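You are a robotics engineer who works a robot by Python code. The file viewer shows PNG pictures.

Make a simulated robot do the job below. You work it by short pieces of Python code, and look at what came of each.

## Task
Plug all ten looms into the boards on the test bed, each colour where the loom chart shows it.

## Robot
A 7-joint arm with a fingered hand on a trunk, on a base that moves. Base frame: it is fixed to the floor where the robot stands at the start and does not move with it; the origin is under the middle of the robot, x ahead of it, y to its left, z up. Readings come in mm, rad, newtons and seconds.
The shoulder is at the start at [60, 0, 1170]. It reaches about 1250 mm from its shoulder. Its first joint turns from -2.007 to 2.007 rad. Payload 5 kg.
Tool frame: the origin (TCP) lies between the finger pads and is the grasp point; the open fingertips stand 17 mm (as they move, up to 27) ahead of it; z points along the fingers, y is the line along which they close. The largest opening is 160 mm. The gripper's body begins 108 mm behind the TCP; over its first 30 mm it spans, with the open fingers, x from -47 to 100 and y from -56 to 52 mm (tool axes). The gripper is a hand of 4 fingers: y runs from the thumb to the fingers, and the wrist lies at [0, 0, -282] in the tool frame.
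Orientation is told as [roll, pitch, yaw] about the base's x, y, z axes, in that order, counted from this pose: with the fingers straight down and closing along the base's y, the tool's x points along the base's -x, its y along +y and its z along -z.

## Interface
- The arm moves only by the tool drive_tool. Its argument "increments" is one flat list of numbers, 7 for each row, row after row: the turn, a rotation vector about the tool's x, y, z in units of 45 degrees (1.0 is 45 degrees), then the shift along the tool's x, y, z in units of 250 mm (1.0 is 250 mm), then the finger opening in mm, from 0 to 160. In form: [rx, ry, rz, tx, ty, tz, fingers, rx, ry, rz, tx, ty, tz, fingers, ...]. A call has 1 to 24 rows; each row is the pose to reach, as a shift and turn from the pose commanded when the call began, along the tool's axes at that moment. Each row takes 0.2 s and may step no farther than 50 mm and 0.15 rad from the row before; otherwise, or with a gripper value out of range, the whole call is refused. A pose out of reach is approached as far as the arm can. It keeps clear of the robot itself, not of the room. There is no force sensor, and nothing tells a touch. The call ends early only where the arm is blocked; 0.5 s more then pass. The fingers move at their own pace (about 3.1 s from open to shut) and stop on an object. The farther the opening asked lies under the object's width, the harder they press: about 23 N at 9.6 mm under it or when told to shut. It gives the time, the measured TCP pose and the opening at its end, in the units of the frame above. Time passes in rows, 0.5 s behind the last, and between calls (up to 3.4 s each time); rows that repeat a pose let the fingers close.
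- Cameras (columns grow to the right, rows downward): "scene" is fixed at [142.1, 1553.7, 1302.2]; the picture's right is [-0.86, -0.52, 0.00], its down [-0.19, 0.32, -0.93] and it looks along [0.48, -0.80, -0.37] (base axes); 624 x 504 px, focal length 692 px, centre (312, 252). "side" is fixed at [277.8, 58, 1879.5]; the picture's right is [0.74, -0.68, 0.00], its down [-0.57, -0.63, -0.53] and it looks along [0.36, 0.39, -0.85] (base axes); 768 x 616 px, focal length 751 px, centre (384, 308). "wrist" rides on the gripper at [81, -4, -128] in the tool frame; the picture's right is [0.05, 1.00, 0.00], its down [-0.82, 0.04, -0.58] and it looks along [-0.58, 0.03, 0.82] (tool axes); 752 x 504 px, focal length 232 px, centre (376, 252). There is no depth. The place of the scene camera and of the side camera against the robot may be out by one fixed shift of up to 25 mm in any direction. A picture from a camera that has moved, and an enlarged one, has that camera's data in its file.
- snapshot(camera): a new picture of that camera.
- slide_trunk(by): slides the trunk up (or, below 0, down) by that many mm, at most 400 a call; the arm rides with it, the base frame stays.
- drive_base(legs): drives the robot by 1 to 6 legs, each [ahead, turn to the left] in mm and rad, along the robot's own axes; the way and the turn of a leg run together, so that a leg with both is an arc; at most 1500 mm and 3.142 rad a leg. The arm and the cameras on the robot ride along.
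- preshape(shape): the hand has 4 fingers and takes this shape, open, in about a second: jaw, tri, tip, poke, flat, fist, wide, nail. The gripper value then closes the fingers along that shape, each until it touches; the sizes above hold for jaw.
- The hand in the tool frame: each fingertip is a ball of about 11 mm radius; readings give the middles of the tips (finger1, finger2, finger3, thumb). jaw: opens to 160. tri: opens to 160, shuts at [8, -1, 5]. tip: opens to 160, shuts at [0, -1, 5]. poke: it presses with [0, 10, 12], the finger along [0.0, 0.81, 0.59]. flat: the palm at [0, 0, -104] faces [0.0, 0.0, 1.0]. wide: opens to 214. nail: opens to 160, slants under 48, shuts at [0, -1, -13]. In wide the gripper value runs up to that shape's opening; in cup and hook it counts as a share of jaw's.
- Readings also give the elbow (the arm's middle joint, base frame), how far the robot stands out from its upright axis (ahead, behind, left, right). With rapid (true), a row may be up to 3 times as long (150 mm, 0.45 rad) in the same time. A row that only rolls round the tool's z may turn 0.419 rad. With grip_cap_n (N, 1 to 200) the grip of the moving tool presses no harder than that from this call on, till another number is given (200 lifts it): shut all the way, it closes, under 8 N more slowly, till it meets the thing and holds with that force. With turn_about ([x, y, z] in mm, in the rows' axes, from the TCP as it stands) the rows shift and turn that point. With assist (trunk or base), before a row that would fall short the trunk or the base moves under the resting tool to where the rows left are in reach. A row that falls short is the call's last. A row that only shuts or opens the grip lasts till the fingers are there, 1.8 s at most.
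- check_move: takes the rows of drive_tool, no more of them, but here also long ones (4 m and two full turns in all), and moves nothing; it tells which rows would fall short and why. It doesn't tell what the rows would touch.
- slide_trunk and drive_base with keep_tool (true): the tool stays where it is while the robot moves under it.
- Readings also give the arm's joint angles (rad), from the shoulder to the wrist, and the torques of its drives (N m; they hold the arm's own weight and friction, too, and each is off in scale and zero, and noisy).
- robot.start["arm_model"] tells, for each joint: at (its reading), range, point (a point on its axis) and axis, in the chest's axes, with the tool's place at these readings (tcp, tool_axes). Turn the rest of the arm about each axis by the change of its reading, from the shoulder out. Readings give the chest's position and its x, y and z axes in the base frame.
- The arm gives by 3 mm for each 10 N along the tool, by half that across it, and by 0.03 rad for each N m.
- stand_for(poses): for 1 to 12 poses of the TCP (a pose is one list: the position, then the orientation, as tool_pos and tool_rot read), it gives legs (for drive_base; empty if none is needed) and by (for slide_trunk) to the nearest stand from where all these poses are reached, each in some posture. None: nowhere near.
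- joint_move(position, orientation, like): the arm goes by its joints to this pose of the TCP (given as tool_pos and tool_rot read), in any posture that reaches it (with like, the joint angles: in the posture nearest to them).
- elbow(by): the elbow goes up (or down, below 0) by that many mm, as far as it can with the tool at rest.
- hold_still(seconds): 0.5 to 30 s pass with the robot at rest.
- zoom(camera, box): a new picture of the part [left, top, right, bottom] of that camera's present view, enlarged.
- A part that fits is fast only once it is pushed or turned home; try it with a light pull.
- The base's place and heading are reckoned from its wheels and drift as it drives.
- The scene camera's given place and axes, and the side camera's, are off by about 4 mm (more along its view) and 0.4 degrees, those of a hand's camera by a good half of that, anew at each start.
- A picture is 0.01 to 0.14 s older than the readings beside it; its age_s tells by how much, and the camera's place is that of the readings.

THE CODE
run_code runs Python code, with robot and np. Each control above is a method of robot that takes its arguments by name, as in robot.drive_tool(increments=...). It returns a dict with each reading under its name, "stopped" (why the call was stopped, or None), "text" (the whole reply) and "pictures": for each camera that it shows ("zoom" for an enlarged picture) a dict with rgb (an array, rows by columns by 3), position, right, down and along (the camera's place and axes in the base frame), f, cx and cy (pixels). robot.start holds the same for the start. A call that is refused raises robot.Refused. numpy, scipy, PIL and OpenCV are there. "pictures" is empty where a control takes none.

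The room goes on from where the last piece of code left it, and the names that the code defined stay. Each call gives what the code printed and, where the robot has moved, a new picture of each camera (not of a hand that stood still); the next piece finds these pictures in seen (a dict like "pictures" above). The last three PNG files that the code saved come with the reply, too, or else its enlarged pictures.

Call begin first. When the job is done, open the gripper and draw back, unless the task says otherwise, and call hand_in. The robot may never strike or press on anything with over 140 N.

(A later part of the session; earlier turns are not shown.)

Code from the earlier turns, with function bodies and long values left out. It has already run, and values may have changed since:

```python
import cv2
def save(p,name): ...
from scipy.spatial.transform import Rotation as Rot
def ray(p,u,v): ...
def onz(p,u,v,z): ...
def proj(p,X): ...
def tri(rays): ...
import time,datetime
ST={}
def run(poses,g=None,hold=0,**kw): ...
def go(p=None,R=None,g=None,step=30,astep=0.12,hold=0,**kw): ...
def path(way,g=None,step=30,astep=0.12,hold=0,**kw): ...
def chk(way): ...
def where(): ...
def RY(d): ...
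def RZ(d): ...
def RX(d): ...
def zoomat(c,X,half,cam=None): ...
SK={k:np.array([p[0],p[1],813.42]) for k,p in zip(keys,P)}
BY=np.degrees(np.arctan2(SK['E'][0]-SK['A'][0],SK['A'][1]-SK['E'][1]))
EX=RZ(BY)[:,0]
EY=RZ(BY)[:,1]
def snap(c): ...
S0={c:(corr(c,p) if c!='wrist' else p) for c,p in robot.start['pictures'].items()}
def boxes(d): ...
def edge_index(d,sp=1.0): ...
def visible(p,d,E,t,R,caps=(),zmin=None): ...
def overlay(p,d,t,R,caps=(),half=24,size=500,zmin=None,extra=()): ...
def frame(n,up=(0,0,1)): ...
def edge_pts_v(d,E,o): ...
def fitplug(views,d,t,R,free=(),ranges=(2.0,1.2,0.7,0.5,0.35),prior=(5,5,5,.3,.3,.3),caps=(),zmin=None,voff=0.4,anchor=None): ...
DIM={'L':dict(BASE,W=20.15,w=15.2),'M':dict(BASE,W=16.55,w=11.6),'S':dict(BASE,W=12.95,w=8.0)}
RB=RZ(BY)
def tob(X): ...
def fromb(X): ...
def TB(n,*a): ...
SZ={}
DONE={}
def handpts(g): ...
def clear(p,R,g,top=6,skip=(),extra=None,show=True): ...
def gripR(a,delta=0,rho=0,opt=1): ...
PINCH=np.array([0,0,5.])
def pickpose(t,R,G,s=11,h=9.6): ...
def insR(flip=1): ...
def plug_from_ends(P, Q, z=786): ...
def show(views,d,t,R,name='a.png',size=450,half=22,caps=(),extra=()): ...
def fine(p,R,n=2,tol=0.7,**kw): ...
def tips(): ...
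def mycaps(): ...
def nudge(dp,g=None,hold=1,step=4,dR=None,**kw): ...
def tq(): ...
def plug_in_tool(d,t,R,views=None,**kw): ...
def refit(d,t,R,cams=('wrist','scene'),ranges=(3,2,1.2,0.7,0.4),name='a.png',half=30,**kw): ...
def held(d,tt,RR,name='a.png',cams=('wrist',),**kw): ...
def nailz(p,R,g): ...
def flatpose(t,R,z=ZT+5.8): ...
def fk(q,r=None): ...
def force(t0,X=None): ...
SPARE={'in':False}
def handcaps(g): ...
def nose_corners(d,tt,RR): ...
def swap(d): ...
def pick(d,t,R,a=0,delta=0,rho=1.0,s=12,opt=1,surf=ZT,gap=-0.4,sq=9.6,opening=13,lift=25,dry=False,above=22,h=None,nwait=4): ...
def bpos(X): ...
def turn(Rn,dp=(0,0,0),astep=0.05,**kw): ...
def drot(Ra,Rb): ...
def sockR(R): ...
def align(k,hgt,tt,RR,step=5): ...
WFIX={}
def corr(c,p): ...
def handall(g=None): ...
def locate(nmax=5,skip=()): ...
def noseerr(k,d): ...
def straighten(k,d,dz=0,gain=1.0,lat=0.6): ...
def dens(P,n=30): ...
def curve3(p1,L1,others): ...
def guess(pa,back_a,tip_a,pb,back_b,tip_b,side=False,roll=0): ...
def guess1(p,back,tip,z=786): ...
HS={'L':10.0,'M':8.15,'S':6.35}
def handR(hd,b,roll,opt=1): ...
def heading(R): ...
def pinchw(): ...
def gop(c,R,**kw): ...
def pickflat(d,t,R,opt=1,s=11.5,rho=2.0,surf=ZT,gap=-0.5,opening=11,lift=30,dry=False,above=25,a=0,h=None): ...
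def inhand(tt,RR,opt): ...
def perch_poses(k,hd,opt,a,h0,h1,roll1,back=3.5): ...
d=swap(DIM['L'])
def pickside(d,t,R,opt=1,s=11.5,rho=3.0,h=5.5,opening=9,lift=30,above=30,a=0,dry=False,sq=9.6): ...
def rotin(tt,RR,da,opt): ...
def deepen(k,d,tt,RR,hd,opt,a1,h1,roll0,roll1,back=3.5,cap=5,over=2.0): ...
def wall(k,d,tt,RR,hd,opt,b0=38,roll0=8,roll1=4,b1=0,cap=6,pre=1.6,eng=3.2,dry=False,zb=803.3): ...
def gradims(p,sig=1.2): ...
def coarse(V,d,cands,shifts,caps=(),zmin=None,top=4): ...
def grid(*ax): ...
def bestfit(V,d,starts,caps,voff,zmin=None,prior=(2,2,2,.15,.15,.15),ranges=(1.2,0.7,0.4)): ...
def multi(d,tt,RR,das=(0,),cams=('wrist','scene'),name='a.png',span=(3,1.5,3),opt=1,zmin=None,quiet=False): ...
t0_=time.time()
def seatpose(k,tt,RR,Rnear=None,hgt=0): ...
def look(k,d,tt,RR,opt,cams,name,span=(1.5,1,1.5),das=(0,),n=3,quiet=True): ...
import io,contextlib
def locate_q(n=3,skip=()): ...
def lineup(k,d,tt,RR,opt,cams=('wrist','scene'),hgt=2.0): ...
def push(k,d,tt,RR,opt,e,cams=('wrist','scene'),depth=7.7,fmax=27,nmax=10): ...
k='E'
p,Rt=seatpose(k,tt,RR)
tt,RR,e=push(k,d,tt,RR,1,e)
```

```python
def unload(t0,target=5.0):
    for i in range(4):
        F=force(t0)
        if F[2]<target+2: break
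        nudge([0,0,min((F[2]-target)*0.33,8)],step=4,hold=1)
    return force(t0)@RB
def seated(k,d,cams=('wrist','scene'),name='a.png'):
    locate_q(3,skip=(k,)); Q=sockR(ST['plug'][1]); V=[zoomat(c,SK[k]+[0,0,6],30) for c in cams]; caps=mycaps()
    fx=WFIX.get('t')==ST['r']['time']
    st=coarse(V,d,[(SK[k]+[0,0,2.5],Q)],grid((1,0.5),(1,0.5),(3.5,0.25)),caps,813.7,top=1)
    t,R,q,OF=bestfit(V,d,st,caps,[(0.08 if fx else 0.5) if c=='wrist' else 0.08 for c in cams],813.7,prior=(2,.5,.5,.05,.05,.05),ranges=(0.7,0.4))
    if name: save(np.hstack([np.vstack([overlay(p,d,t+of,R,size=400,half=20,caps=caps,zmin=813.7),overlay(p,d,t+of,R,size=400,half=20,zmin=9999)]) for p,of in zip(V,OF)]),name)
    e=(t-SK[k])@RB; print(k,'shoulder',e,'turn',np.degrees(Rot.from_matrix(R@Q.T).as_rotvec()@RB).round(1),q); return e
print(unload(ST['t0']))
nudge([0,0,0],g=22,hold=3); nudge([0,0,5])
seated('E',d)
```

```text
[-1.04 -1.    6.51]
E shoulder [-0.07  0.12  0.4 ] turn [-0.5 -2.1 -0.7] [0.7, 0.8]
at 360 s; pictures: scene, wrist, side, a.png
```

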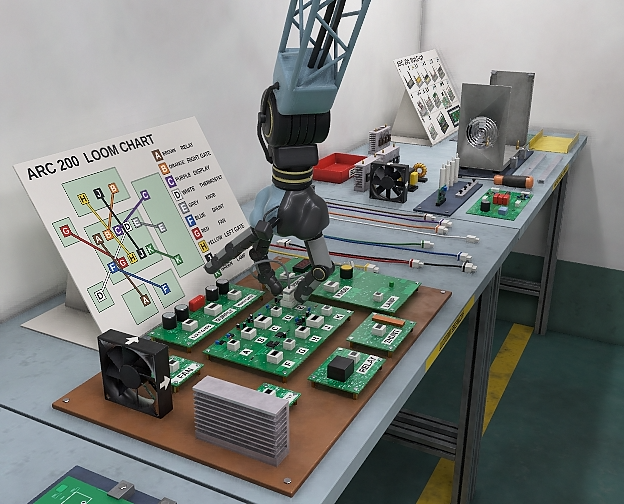

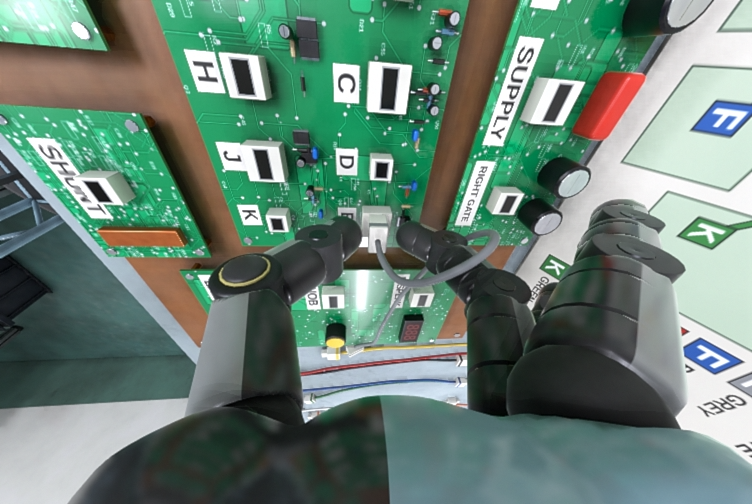

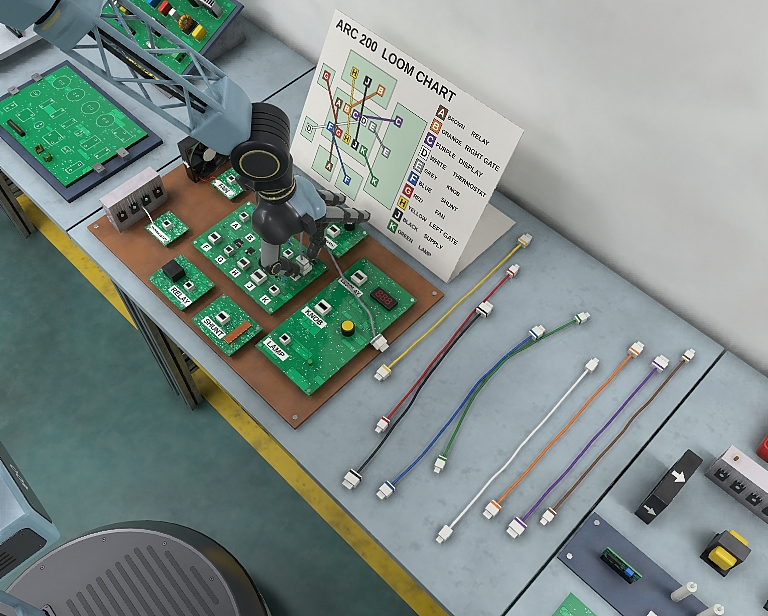

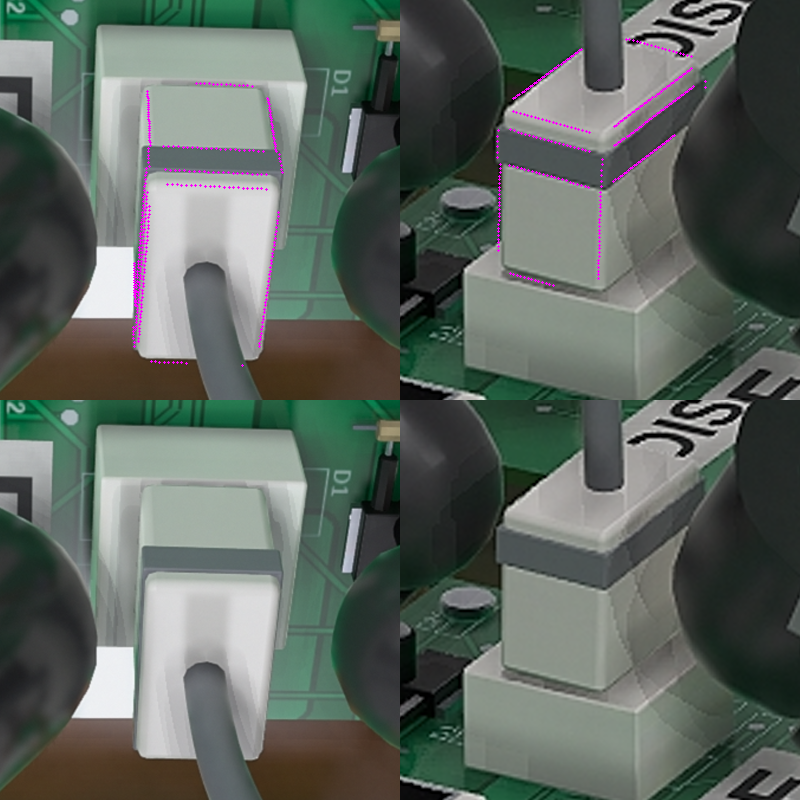

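```python
def regrip(k,d,s=14.0,roll=4.0,opt=1,Rnear=None,sq=9.6):
    t,R=ST['plug']; Q=sockR(R); Rt=Q@gripR(90,0,0,opt)@RX(-roll)
    p=t+[0,0,s]-Rt@PINCH; clear(p,Rt,d['W']-3)
    go(p,Rt,step=4,astep=0.05,hold=1); locate_q(2,skip=(k,)); w=snap('wrist'); e=p-w['tp']
    if np.linalg.norm(e)>0.7: nudge(e*0.9)
    nudge([0,0,0],g=max(0,d['W']-sq),hold=5,grip_cap_n=200)
    return ST['R'].T@(t-ST['p']),ST['R'].T@R
tt,RR=regrip('E',d)
tt,RR,e,rv=look('E',d,tt,RR,1,('wrist','scene'),'a.png'); t0=tq()
for i in range(4):
    nudge([0,0,-2.2]); tt,RR,e,rv=look('E',d,tt,RR,1,('wrist','scene'),'b.png'); F=force(t0)@RB; print(F)
    if F[2]>22: break
```

```text
[(3.3, 'sE', 'fnail'), (3.8, 'sE', 'ttip'), (4.7, 'sE', 'ftip'), (5.4, 'far', 'fnail'), (7.6, 'far', 'ftip'), (10.0, 'mainb', 'tnail')]
nose [-0.23  0.13 -7.6 ] turn [ 0.5 -0.6 -0.9] [0.78, 0.78] a 90 s 12.9 h -0.2 g 8.5 fix 3
nose [-0.07  0.12 -7.61] turn [ 0.1 -0.6 -0.4] [0.87, 0.75] a 90 s 12.6 h -0.1 g 8.6 fix 3
[-0.65  0.11  3.5 ]
nose [ 0.23  0.25 -8.11] turn [ 1.2 -1.3  0.1] [0.82, 0.96] a 91 s 12.5 h -0.2 g 8.9 fix 3
[-0.85  0.51  9.03]
nose [-0.13  0.11 -8.61] turn [ 0.6 -0.2 -1.3] [0.7, 0.91] a 91 s 12.0 h -0.2 g 9.0 fix 3
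[ 0.13  1.31 10.66]
nose [-0.25  0.08 -8.62] turn [ 0.6  0.1 -1.9] [0.7, 0.94] a 91 s 11.8 h -0.2 g 9.8 fix 3
[-0.87  1.34 15.83]
at 366 s; pictures: scene, wrist, side, a.png, b.png
```

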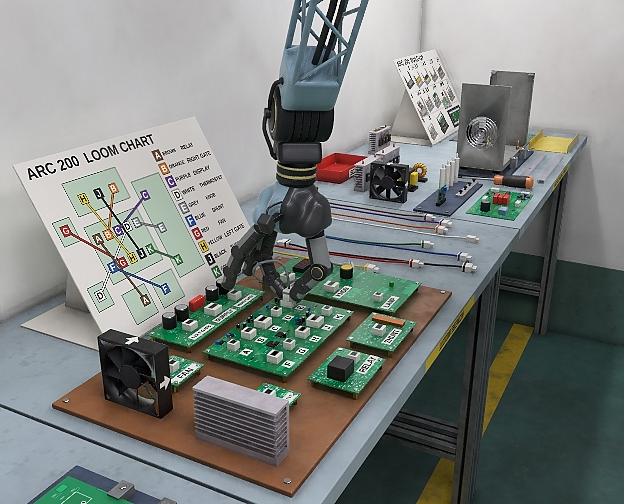

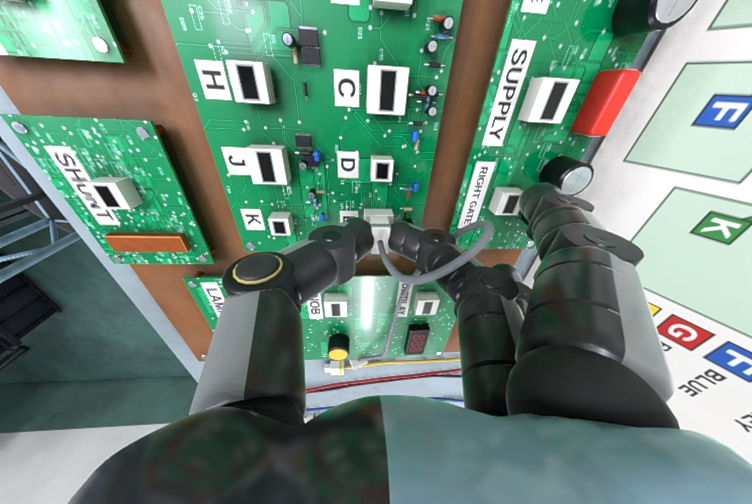

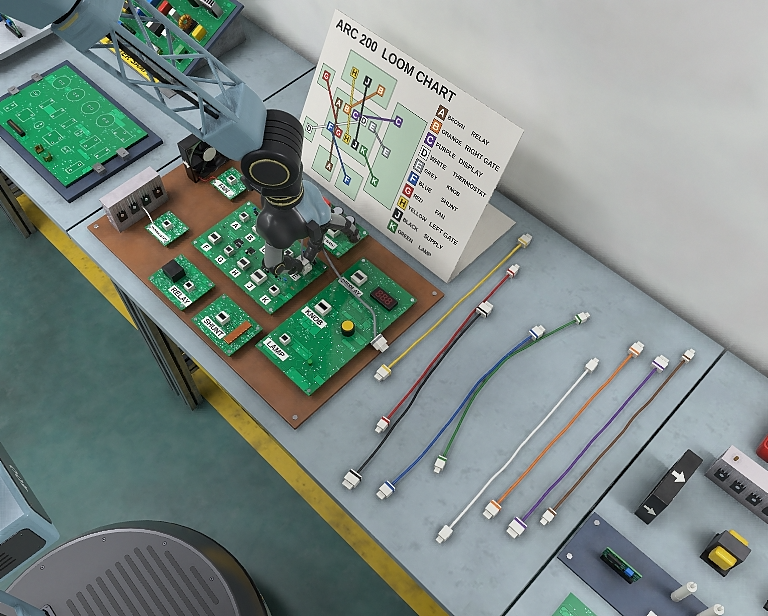

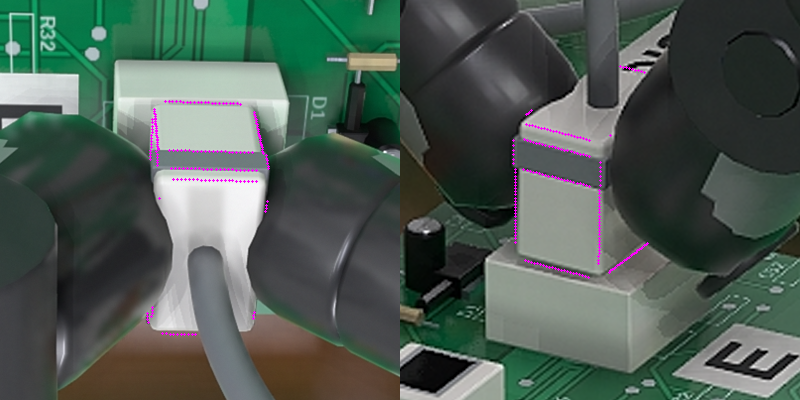

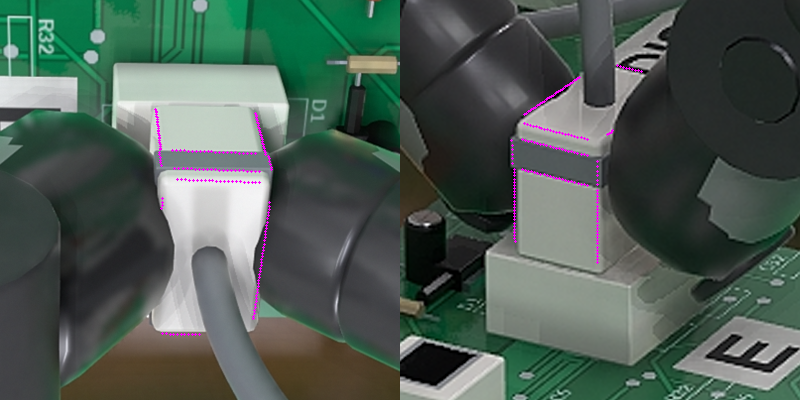

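```python
HOME=-0.57
print(unload(t0,3))
nudge([0,0,0],g=24,hold=3); nudge([0,0,22],step=6); nudge(-EX*12+[0,0,25],step=8); 
save(snap('wrist'),'b.png')
nudge(-EX*10+[0,0,60],step=12); DONE['E']='grey'
seated('E',d)
save(zoomat('scene',SK['E']+[0,-80,20],150),'c.png')
```

```text
[-0.7  -1.42  3.88]
E shoulder [ 0.12 -0.01 -0.49] turn [ 0.2 -0.5 -0.5] [0.61, 0.93]
at 374 s; pictures: scene, wrist, side, b.png, a.png, c.png
```

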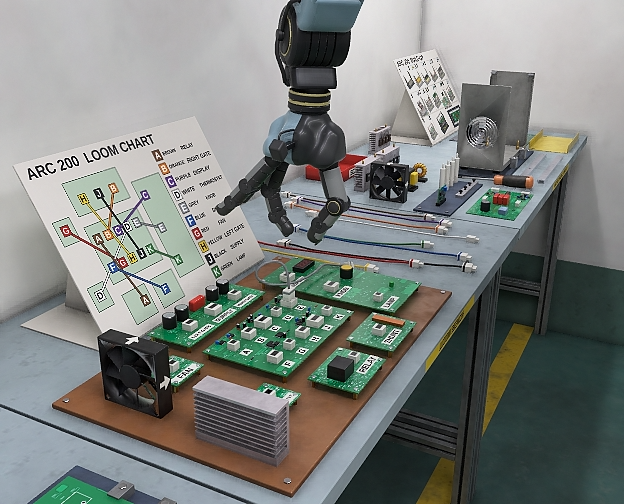

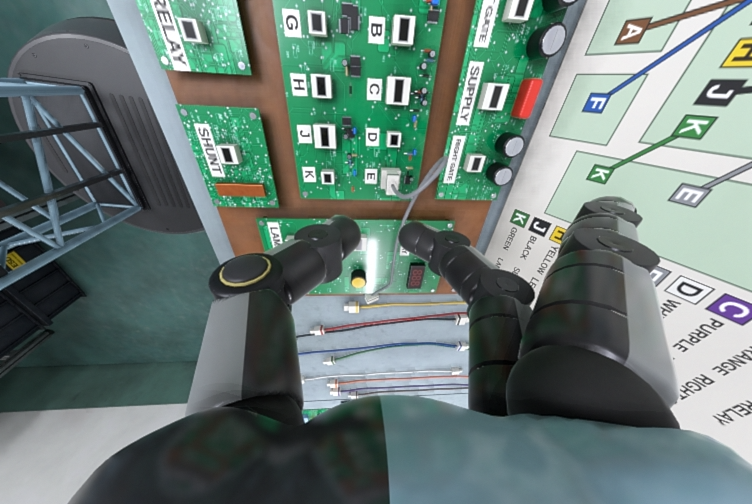

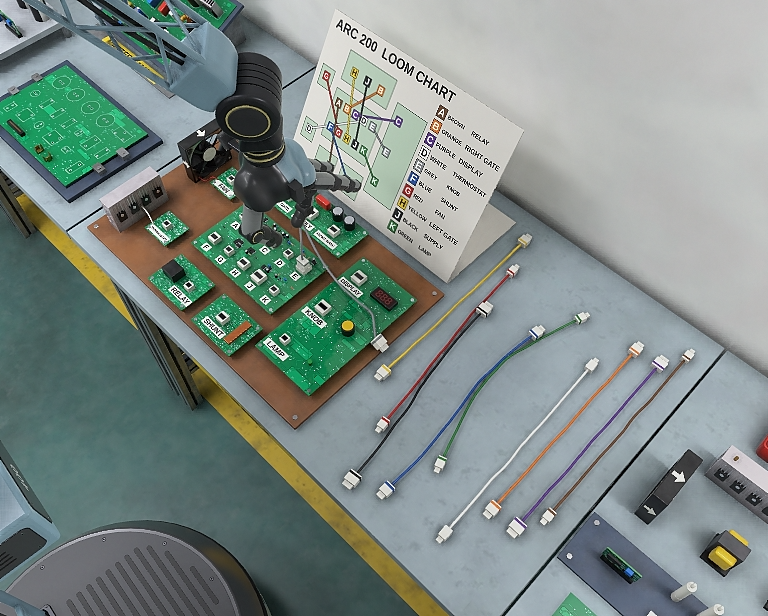

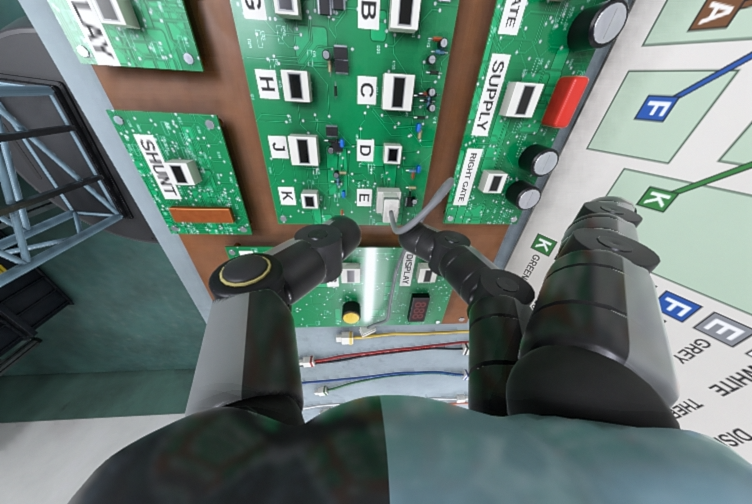

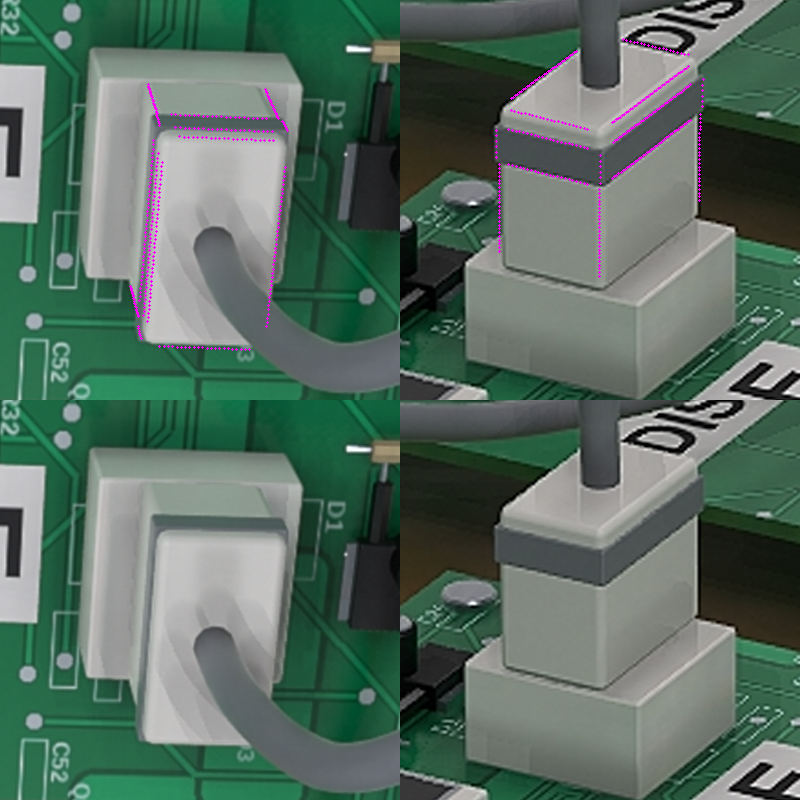

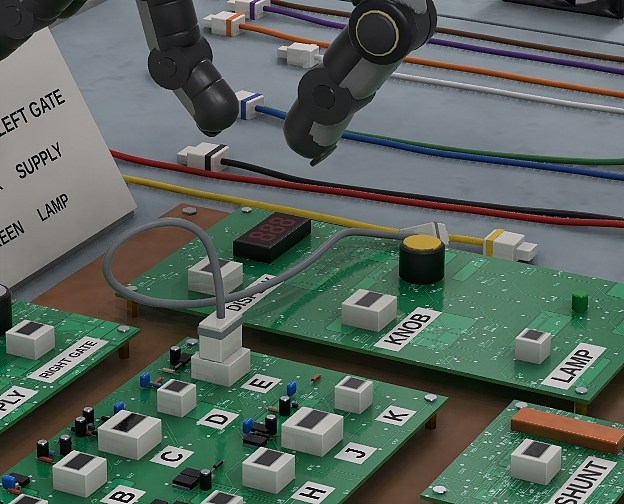

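```python
X=onz(S0['side'],380,344,795); print(X,tob(X))
go(np.array([640,560,930.]),handR(270+BY,0,0),step=35,hold=1)
V=[zoomat(c,X,40) for c in ('wrist','side','scene')]
for v,n in zip(V,'abc'): save(v,n+'.png')
```

```text
[689.6  528.21 795.  ] [ -11.5  -276.61  795.  ]
at 375 s; pictures: scene, wrist, side, a.png, b.png, c.png
```

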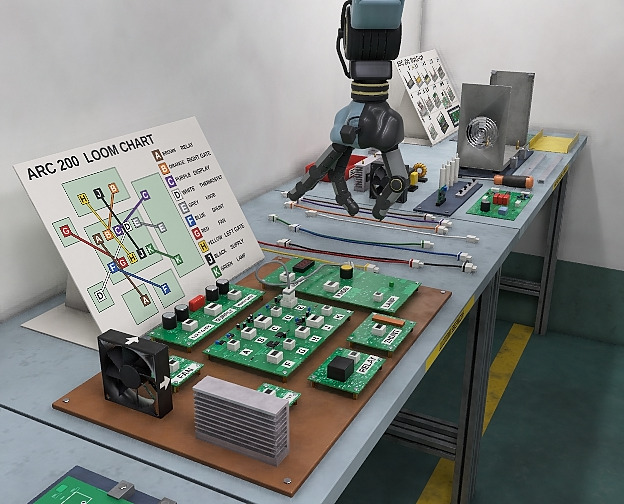

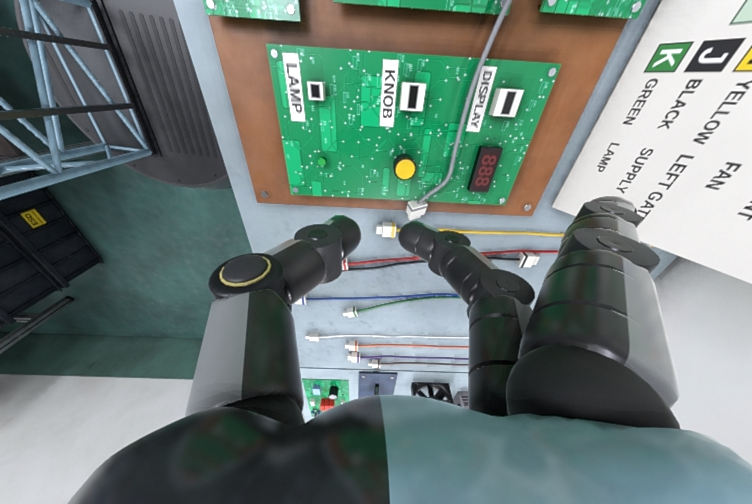

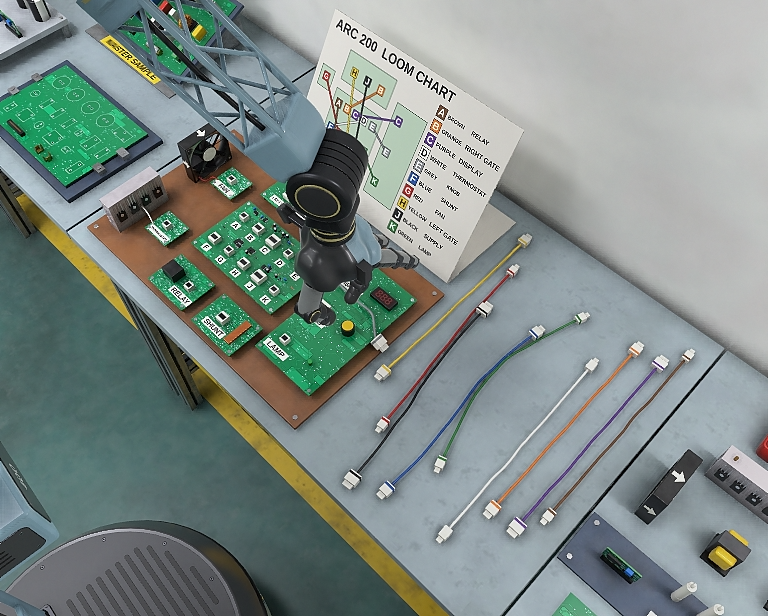

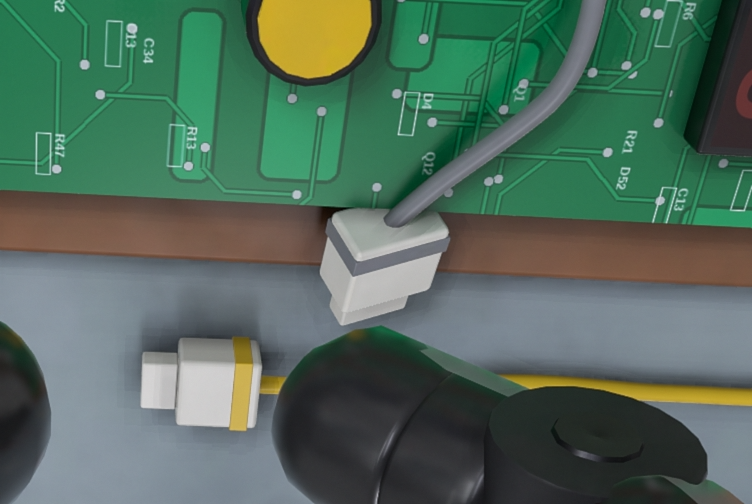

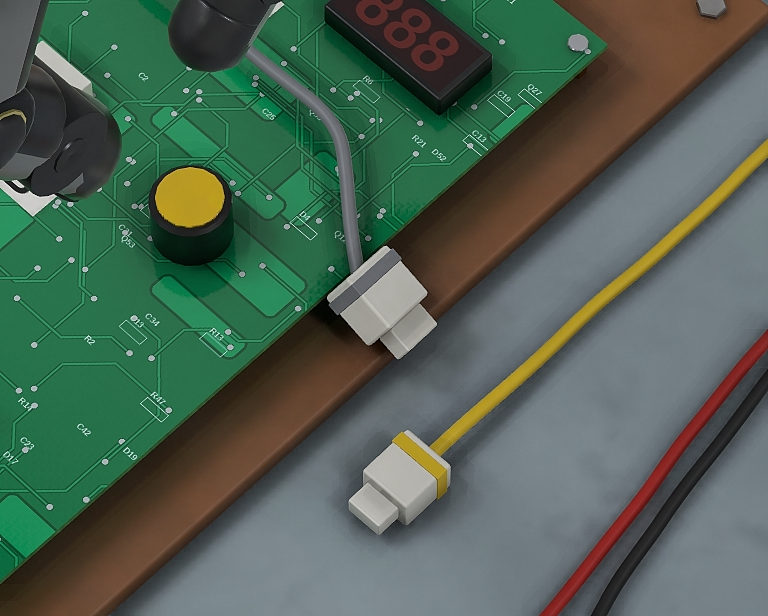

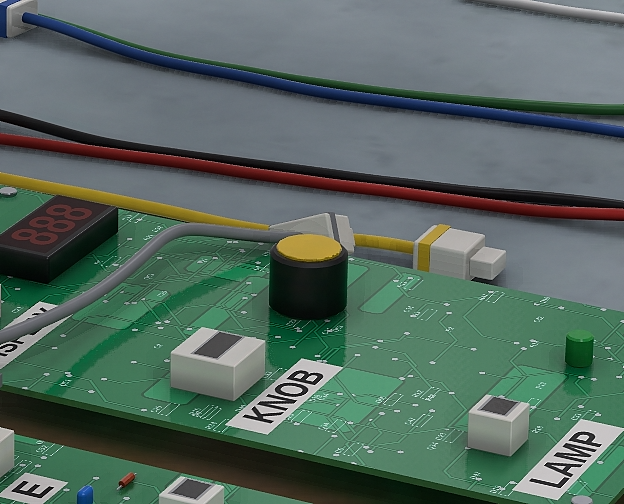

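```python
def findplug(d,V,B,N,rolls=range(0,180,12),jit=10,span=2.5,name='a.png',zmin=None):
    """B: middle of the back face, N: middle of the nose tip (world)"""
    R0_=frame(N-B); c=(B+N)/2; cands=[]; caps=handall()
    js=[(0,0)]+([(jit,0),(-jit,0),(0,jit),(0,-jit)] if jit else [])
    for r in rolls:
        for jy,jz in js:
            R=R0_@RY(jy)@RZ(jz)@RX(r); cands.append((c+R[:,0]*5,R))
    st=coarse(V,d,cands,grid((span,0.8),(span,0.8),(span,0.8)),caps,zmin,top=5)
    fx=WFIX.get('t')==ST['r']['time']
    t,R,q,OF=bestfit(V,d,st,caps,[(0.15 if fx else 0.5) if p['name']=='wrist' else 0.15 for p in V],zmin,prior=(3,3,3,.25,.25,.25),ranges=(2,1.2,0.7,0.4))
    if R[2,2]<0: R=R@RX(180)
    if name: save(np.hstack([overlay(p,d,t+of,R,size=400,half=24,caps=caps) for p,of in zip(V,OF)]),name)
    print('bed',tob(t),'heading %.0f slant %.0f roll %.0f'%(heading(R),np.degrees(np.arcsin(-R[2,0])),np.degrees(np.arctan2(R[2,1],R[2,2]))),q)
    ST['plug']=(t,R); return t,R
def P2(pa,a,pb,b): return tri([ray(pa,*a),ray(pb,*b)])[0]
d=DIM['L']
t,R=findplug(d,V[:2],P2(V[0],(395,220),V[1],(355,272)),P2(V[0],(370,312),V[1],(413,343)))
def mind(p,R,g,**kw): 
    o=clear(p,R,g,show=False,**kw); return o[0]
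def grips(d,t,R,opts=(1,2),As=range(-10,91,10),hs=(0,2,4,6,8),s=12.5,top=10,rho=(2,),extra=None,minc=0.5):
    out=[]
    for dd,RR_,tag in [(d,R,'w')]+[(swap(d),R@RX(sg*90),'t%+d'%sg) for sg in (1,-1)]+[(d,R@RX(180),'w-')]:
        for opt in opts:
            for a in As:
                for r_ in rho:
                    Rt=RR_@gripR(a,0,0,opt)@RX(-r_)
                    if Rt[2,2]>-0.6: continue
                    for h in hs:
                        if h>dd['T']/2+2.5: break
                        p=t+RR_@[-s,0,h]-Rt@PINCH; SPARE['in']=False; c=mind(p,Rt,dd['W']+8,extra=extra)
                        if c[0]>minc:
                            SPARE['in']=True; c2=mind(p,Rt,dd['W']-3,extra=extra)
                            out.append((round(h-dd['T']/2,1),tag,opt,a,h,'tilt %.0f'%np.degrees(np.arccos(-Rt[2,2])),c,c2)); break
    out.sort(key=lambda o:(o[0]>-1.5,-o[3]))
    for o in out[:top]: print(o)
grips(d,t,R,top=24)
```

```text
bed [ -12.07 -282.93  796.93] heading -86 slant 23 roll -22 [0.91, 0.99]
at 375 s; pictures: a.png
```

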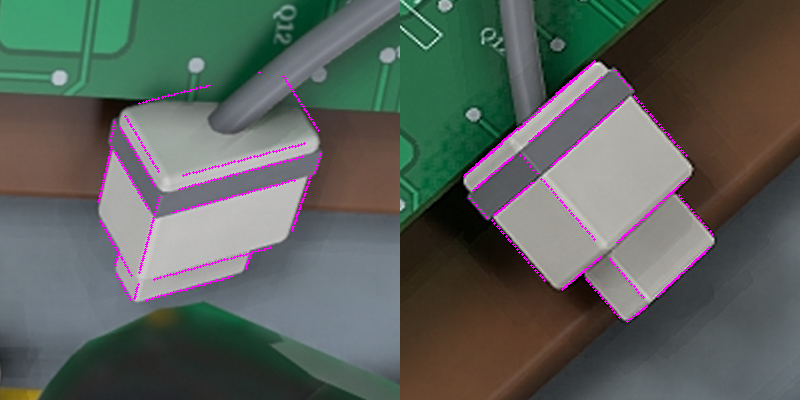

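```python
Rt=handR(274,0,-3); c=t-R[:,0]*7.5; c[2]=0
p=c-Rt@PINCH*[1,1,0]; p[2]=0; p[2]=788.2-0.2-nailz(p,Rt,20).min(); SPARE['in']=False; clear(p,Rt,31); print('pinch',R.T@(p+Rt@PINCH-t))
go(p+[0,0,35],Rt,g=32,hold=1,grip_cap_n=200); go(p+[0,0,18],Rt,step=6,hold=1); locate_q(3); w=snap('wrist')
nudge(p-w['tp'],step=4); t0=tq()
nudge([0,0,0],g=24,hold=1)
P0,R0_=ST['p'],ST['R']; ST['g']=8
run([(P0+EY*0.15*(i%2*2-1),R0_) for i in range(5)]+[(P0-EY*a_+[0,0,z],R0_) for a_,z in ((2,1),(5,3),(8,8),(10,16),(10,26),(10,36))],grip_cap_n=7)
tt,RR=Rt.T@(t-p),Rt.T@R
cs=[(ST['p']+ST['R']@(PINCH+RY(da)@RR@RX(r)@RR.T@RY(-da)@RY(da)@(tt-PINCH)),ST['R']@RY(da)@RR@RX(r)) for da in(-10,0,10) for r in (0,8,16,24,32)]
V=[zoomat(c_,pinchw(),30) for c_ in ('wrist','scene')]
t,R,q,OF=bestfit(V,d,coarse(V,d,cs,grid((3,.7),(3,.7),(3,.7)),mycaps(),top=3),mycaps(),[0.5,0.1])
tt,RR=ST['R'].T@(t-ST['p']),ST['R'].T@R
tt,RR=multi(d,tt,RR)
```

```text
[(-0.4, 'bed', 'fnail'), (1.6, 'bed', 'ftip'), (2.5, 'bed', 'tnail'), (3.5, 'dispb', 'ttip'), (5.0, 'dispb', 'ftip'), (6.5, 'dispb', 'fj')]
pinch [-8.46 -0.85  2.1 ]
bed [ -14.23 -293.27  830.41] n [-0.03 -0.94 -0.35] [0.85, 0.67] a=20.4 pinch [-9.81  1.45  4.07] y [-0.02  0.99  0.11] g 20.0
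at 384 s; pictures: scene, wrist, side, a.png
```

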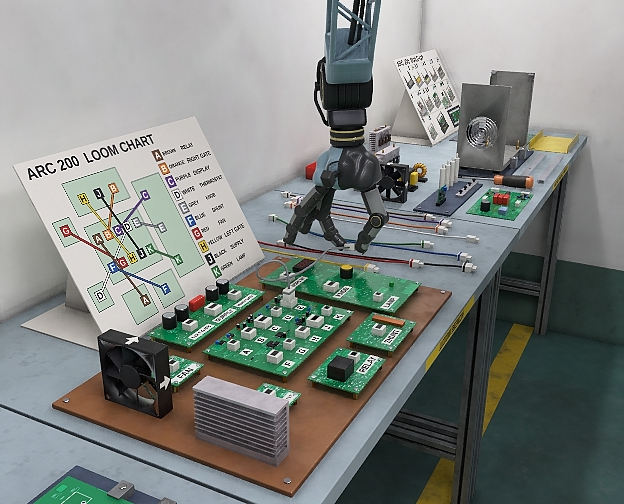

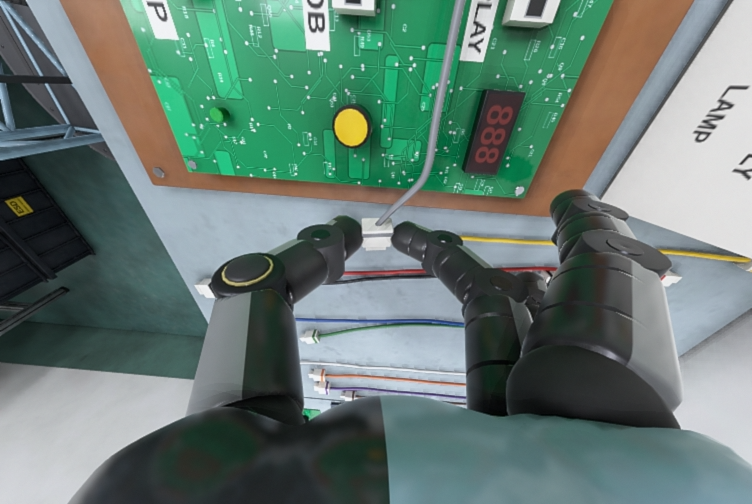

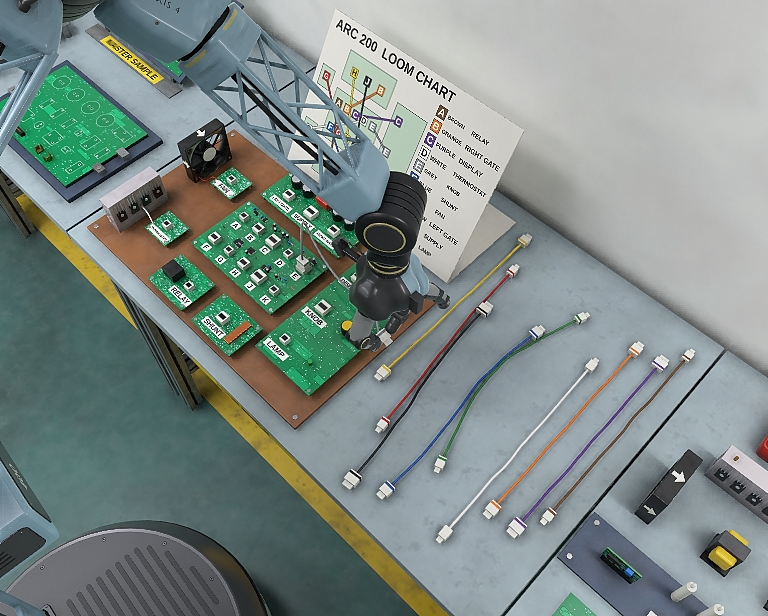

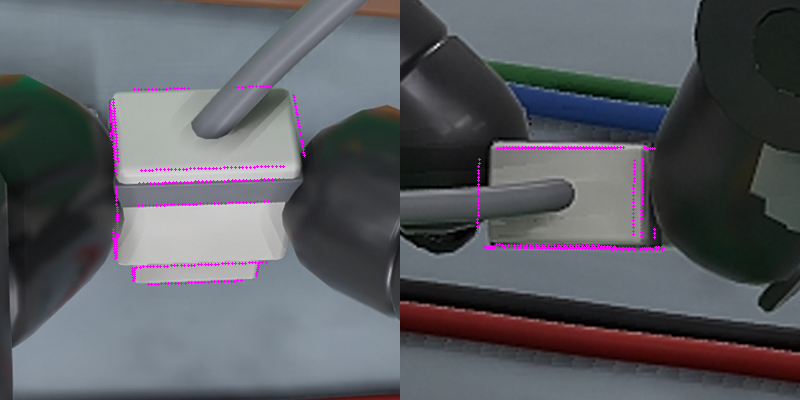

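```python
hd=180+BY
def station(k,d,tt,RR,hd,opt,a1=26,h1=-0.8,roll1=6.5,b0=38,roll0=8,dry=False,arrive=None,cams=('wrist','scene'),minc=-0.6):
    a0,pin=inhand(tt,RR,opt); n=RZ(hd)[:,0]; c=SK[k]+n*3.5+[0,0,d['T']/2+HOME]; SPARE['in']=True
    Ra=handR(hd,-a0,3.5,opt); Rb=handR(hd,-a1,roll1,opt)
    m=clear(c+[0,0,h1]-Rb@PINCH,Rb,d['W']-2,top=4,skip=('s'+k,))
    t1,R1=rotin(tt,RR,a1-a0,opt); t1=t1+R1[:,2]*(pin[2]-h1)
    wp=wall(k,d,t1,R1,hd,opt,b0=b0,roll0=roll0,dry=True)
    way=[(c+[0,0,30]-Ra@PINCH,Ra),(c+[0,0,h1]-Rb@PINCH,Rb)]+wp
    return way
way=station('LAMP',d,tt,RR,hd,1)
print(chk([(ST['p']+[0,0,30],None)]+way))
```

```text
[(-3.0, 'dispb', 'tnail'), (1.4, 'dispb', 'ttip'), (2.1, 'dispb', 'fnail'), (2.2, 'dispb', 'sp30')]
engage 3.2 slant 64
[(3.6, 'dispb', 'tnail'), (6.3, 'dispb', 'sp-30'), (9.7, 'sLAMP', 'ttip'), (12.4, 'sLAMP', 'ftip'), (18.7, 'bed', 'tnail'), (19.7, 'bed', 'spn-30')]
mid [(6.7, 'dispb', 'tnail'), (6.9, 'sLAMP', 'ttip'), (8.9, 'sLAMP', 'ftip')]
end [(7.6, 'sLAMP', 'ttip'), (8.3, 'sLAMP', 'ftip'), (9.2, 'dispb', 'tnail')]
would fall short: row 3, 4, 5, 6, 7, 8 (row 3: joint 7 at its end (1 is at the shoulder); short by 20.0 mm and 0.209 rad; another posture of the arm reaches the last pose; with assist the robot looks for a place from which the rows are in reach)
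fingertips at the last pose, as now bent (base frame): [[621.0, 526.0, 846.0], [585.0, 616.0, 831.0], [561.0, 523.0, 846.0], [583.0, 655.0, 829.0]]
at 384 s; pictures: scene, wrist, side
```

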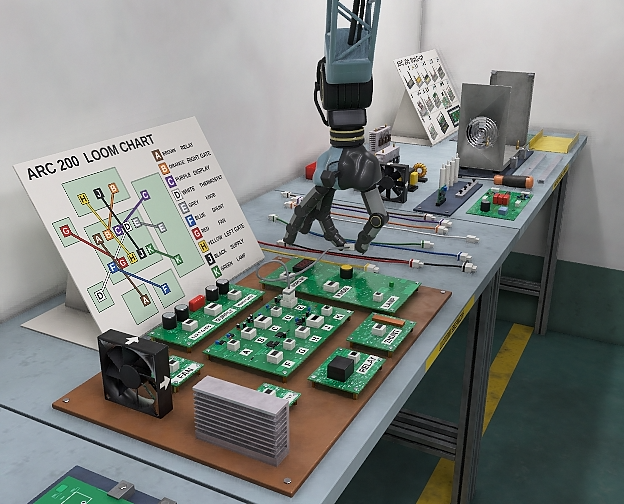

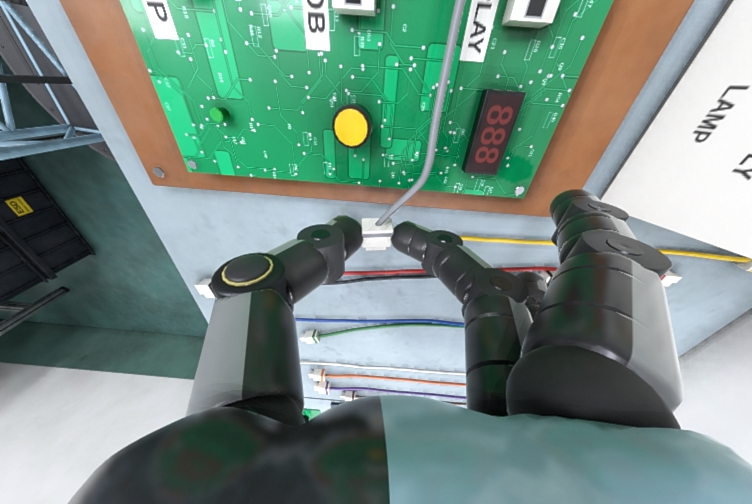

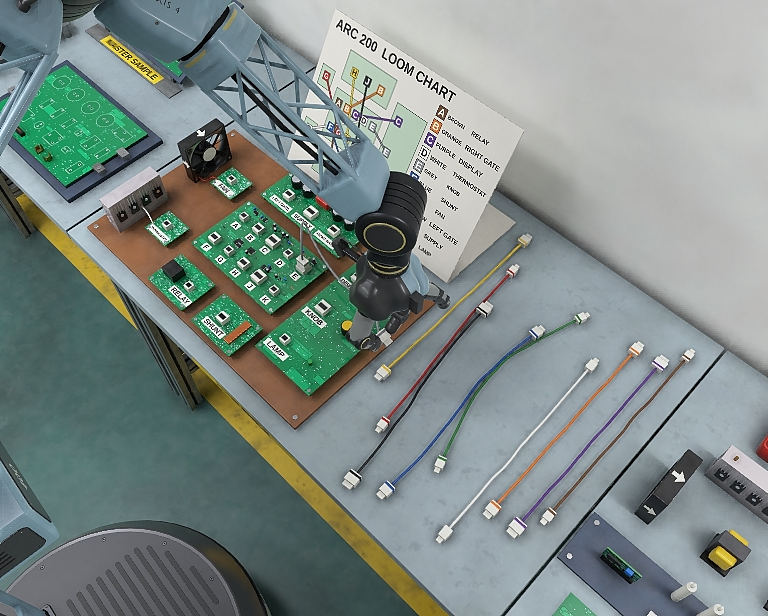

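```python
ZS=812.87; ZB=803.2
def edgepress(k,d,tt,RR,hd,opt,u=3.5,roll=3.5,cap=5,over=1.6,zb=ZB,h1=None,fast=False):
    a0,pin=inhand(tt,RR,opt); n=RZ(hd)[:,0]; Ra=handR(hd,0,roll,opt); ar=np.radians(a0)
    c=SK[k]+n*(HS[SZ[k]]+u); c[2]=ZS
    z0=(pin[2]+d['T']/2-u*np.sin(ar))/np.cos(ar)
    z1=zb+0.3-ZS-(nailz(-Ra@PINCH,Ra,d['W']).min())
    if h1 is not None: z1=max(z1,(h1+d['T']/2-u*np.sin(ar))/np.cos(ar))
    print('z0 %.1f z1 %.1f'%(z0,z1),end=' '); m=clear(c+[0,0,z1]-Ra@PINCH,Ra,d['W']-2,top=4,skip=('s'+k,)); assert m[0][0]>-1
    gop(c+[0,0,z0+14],Ra,step=20,hold=0); gop(c+[0,0,z0+4],Ra,step=5,hold=1)
    if not fast: locate_q(2,skip=(k,))
    w=snap('wrist'); P=pinchw(); e=c+[0,0,z0]-(w['tp']+w['tR']@PINCH)
    nudge(e,step=3,hold=0); nudge([0,0,-(z0-z1)-over],step=1.2,hold=2,g=0,grip_cap_n=cap)
    print('pinch z',pinchw()[2]-ZS)
    nudge([0,0,over+1],hold=0,step=2); nudge([0,0,14],step=5,hold=1,grip_cap_n=14)
    hn=z1*np.cos(ar)+u*np.sin(ar)-d['T']/2
    return tt+RR[:,2]*(pin[2]-hn),RR
hd=270+BY; where()
nudge([-20,20,25],step=15,hold=0)
tt,RR=edgepress('LAMP',d,tt,RR,hd,1)
tt,RR=multi(d,tt,RR,das=(-5,0,5,10,15))
wp=wall('LAMP',d,tt,RR,hd,1,b0=30,roll0=9,dry=True)
```

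```text
t 384.2 p [689.  519.9 841.8] rpy deg [ -3.09  -0.11 -85.66] g 20.0 q [-0.52  1.18 -0.76  1.82 -1.95 -0.76  2.11] elbow [499.7, 766.2, 1459.8] chest [12.9, 562.7, 1296.9]
z0 9.2 z1 5.5 [(-0.4, 'knob', 'sp-30'), (0.5, 'dispb', 'tnail'), (2.9, 'dispb', 'fnail'), (3.1, 'dispb', 'ttip')]
pinch z 6.241555546233258
bed [-119.88 -183.73  830.3 ] n [ 0.   -0.96 -0.26] [0.95, 0.86] a=15.4 pinch [-8.93  0.89  0.64] y [-0.01  1.    0.06] g 16.9
engage 3.2 slant 45
[(-0.8, 'dispb', 'tnail'), (3.5, 'dispb', 'ttip'), (10.0, 'sLAMP', 'ttip'), (12.1, 'sLAMP', 'ftip'), (12.6, 'shb', 'tnail'), (14.3, 'bed', 'tnail')]
mid [(5.5, 'dispb', 'tnail'), (6.1, 'sLAMP', 'ttip'), (8.2, 'sLAMP', 'ftip')]
end [(6.9, 'sLAMP', 'ttip'), (7.7, 'sLAMP', 'ftip'), (8.3, 'dispb', 'tnail')]
at 393 s; pictures: scene, wrist, side, a.png
```

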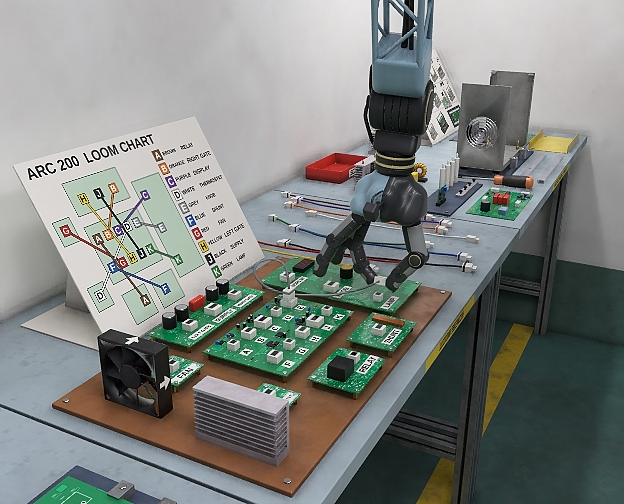

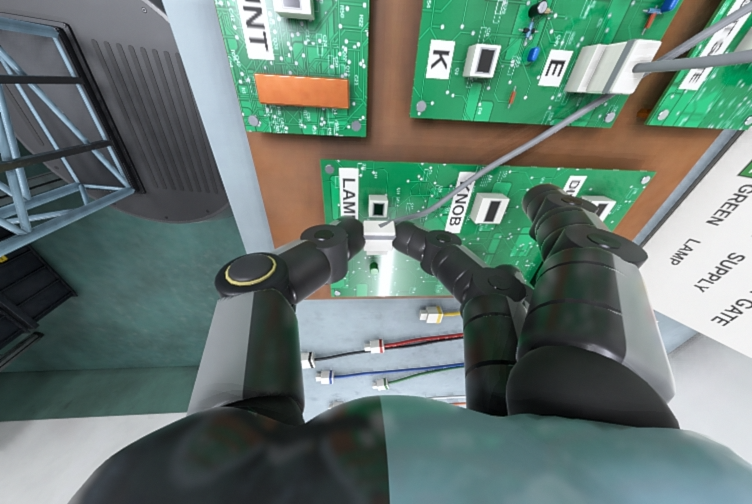

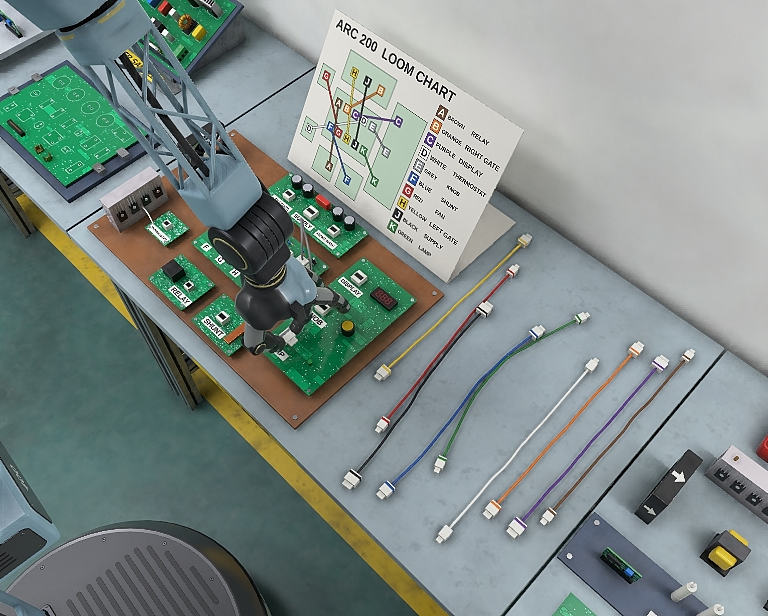

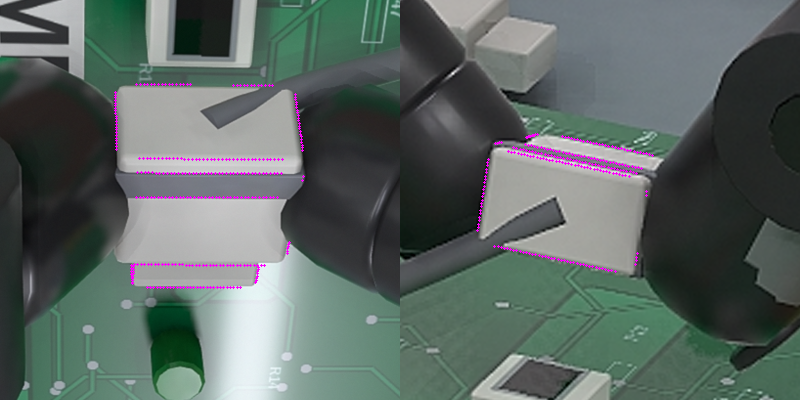

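```python
def wallplan(k,d,tt,RR,hd,opt,b0,roll0,eng,roll1=4,b1=0,pre=1.3,zb=ZB,slide=1.7):
    a0,pin=inhand(tt,RR,opt); n=RZ(hd)[:,0]
    Ra=handR(hd,b0,roll0,opt); NC=(nose_corners(d,tt,RR)-PINCH)@Ra.T; top=NC[[1,3]].mean(0)
    zc=max(ZS-eng, zb+0.9+top[2]-NC[:,2].min())
    Cw=SK[k]-n*HS[SZ[k]]; Cw[2]=zc
    c0=Cw-top-n*2.5
    Ln=-pin[0]+d['l']; Lt=d['t']/2-pin[2]; ph0=a0+b0; N=max(8,int((90-a0)/3.5)); P=[(c0,Ra)]
    for i in range(N+1):
        u=i/N; ph=np.radians(ph0+(90-ph0)*min(1,1.5*u)); b=b0+(b1-b0)*max(0,(u-0.15)/0.85); da=np.degrees(ph)-b-a0
        lt=Lt-slide*np.radians(da); hz=Ln*np.cos(ph)+lt*np.sin(ph); vz=Ln*np.sin(ph)-lt*np.cos(ph)
        c=Cw-n*hz+[0,0,vz]+n*pre; c[2]-=min(1.0,u*2.5)*max(0,zc-(ZS-3.0))
        P.append((c,handR(hd,b,roll0+(roll1-roll0)*u,opt)))
    SPARE['in']=True; o=[]
    for c,R_ in P[::3]+[P[-1]]: o+=[(x[0]-(2 if x[1]=='knob' else 0),)+x[1:] for x in clear(c-R_@PINCH,R_,d['W']-2,show=False)[:3]]
    return P,min(o),ZS-zc,np.degrees(np.arctan2(-top[2],top@n))
def wallbest(k,d,tt,RR,hd,opt,b0s=(10,16,22,28,34,40,46),rolls=(4,6.5,9,11.5),quiet=False):
    out=[]
    for b0 in b0s:
        for r in rolls:
            for eng in (2.8,2.0):
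                P,m,e,th=wallplan(k,d,tt,RR,hd,opt,b0,r,eng)
                if e<1.8 or th<36: continue
                out.append((min(m[0],2.0)+0.9*e+0.05*min(th,58)-0.12*abs(r-4)-0.015*b0,b0,r,eng,m,round(e,1),round(th)))
    out.sort(reverse=True)
    if not quiet:
        for o in out[:2]: print('wall',o[1:])
    return out[0] if out else None
def wall(k,d,tt,RR,hd,opt,cap=6,par=None,pre=1.3):
    par=par or wallbest(k,d,tt,RR,hd,opt); assert par[4][0]>-0.3
    P,m,e,th=wallplan(k,d,tt,RR,hd,opt,*par[1:4],pre=pre); n=RZ(hd)[:,0]; a0,pin=inhand(tt,RR,opt)
    c0,Ra=P[0]; s=chk([(c0+[0,0,14]-Ra@PINCH,Ra),(c0-Ra@PINCH,Ra),(P[len(P)//2][0]-P[len(P)//2][1]@PINCH,P[len(P)//2][1]),(P[-1][0]-P[-1][1]@PINCH,P[-1][1])]); assert s.startswith('every'),s
    gop(c0+[0,0,16],Ra,step=12,astep=0.1,hold=0); gop(c0+[0,0,5],Ra,step=5,hold=1)
    locate_q(2,skip=(k,)); w=snap('wrist'); ow=w['tp']-ST['p']
    gop(c0-ow,Ra,step=3,hold=1,g=0,grip_cap_n=cap)
    ST['p']=c0-Ra@PINCH; ST['R']=Ra
    run([(c-R_@PINCH,R_) for c,R_ in [((c0+P[1][0])/2,Ra)]+P[1:]],hold=1)
    nudge(-n*5,step=3,hold=0,grip_cap_n=15); nudge([0,0,16],step=6,hold=1)
    tt,RR=rotin(tt,RR,90-a0,opt); return tt-RR[:,2]*1.9-RR[:,0]*1.0,RR
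tt,RR=wall('LAMP',d,tt,RR,hd,1)
locate_q(3); tt,RR=multi(d,tt,RR,das=(-12,-6,0,6),span=(4,1.5,3)); where()
```

```text
wall (40, 11.5, 2.8, (-0.6, 'sKNOB', 'sp-30'), 2.8, 48)
wall (40, 11.5, 2.0, (0.0, 'sKNOB', 'sp-30'), 2.0, 48)
Traceback (most recent call last):
  File "code71", line 40, in <module>
    tt,RR=wall('LAMP',d,tt,RR,hd,1)
          ~~~~^^^^^^^^^^^^^^^^^^^^^
  File "code71", line 30, in wall
    par=par or wallbest(k,d,tt,RR,hd,opt); assert par[4][0]>-0.3
                                                  ^^^^^^^^^^^^^^
AssertionError
at 393 s; pictures: none, as the robot has not moved
```

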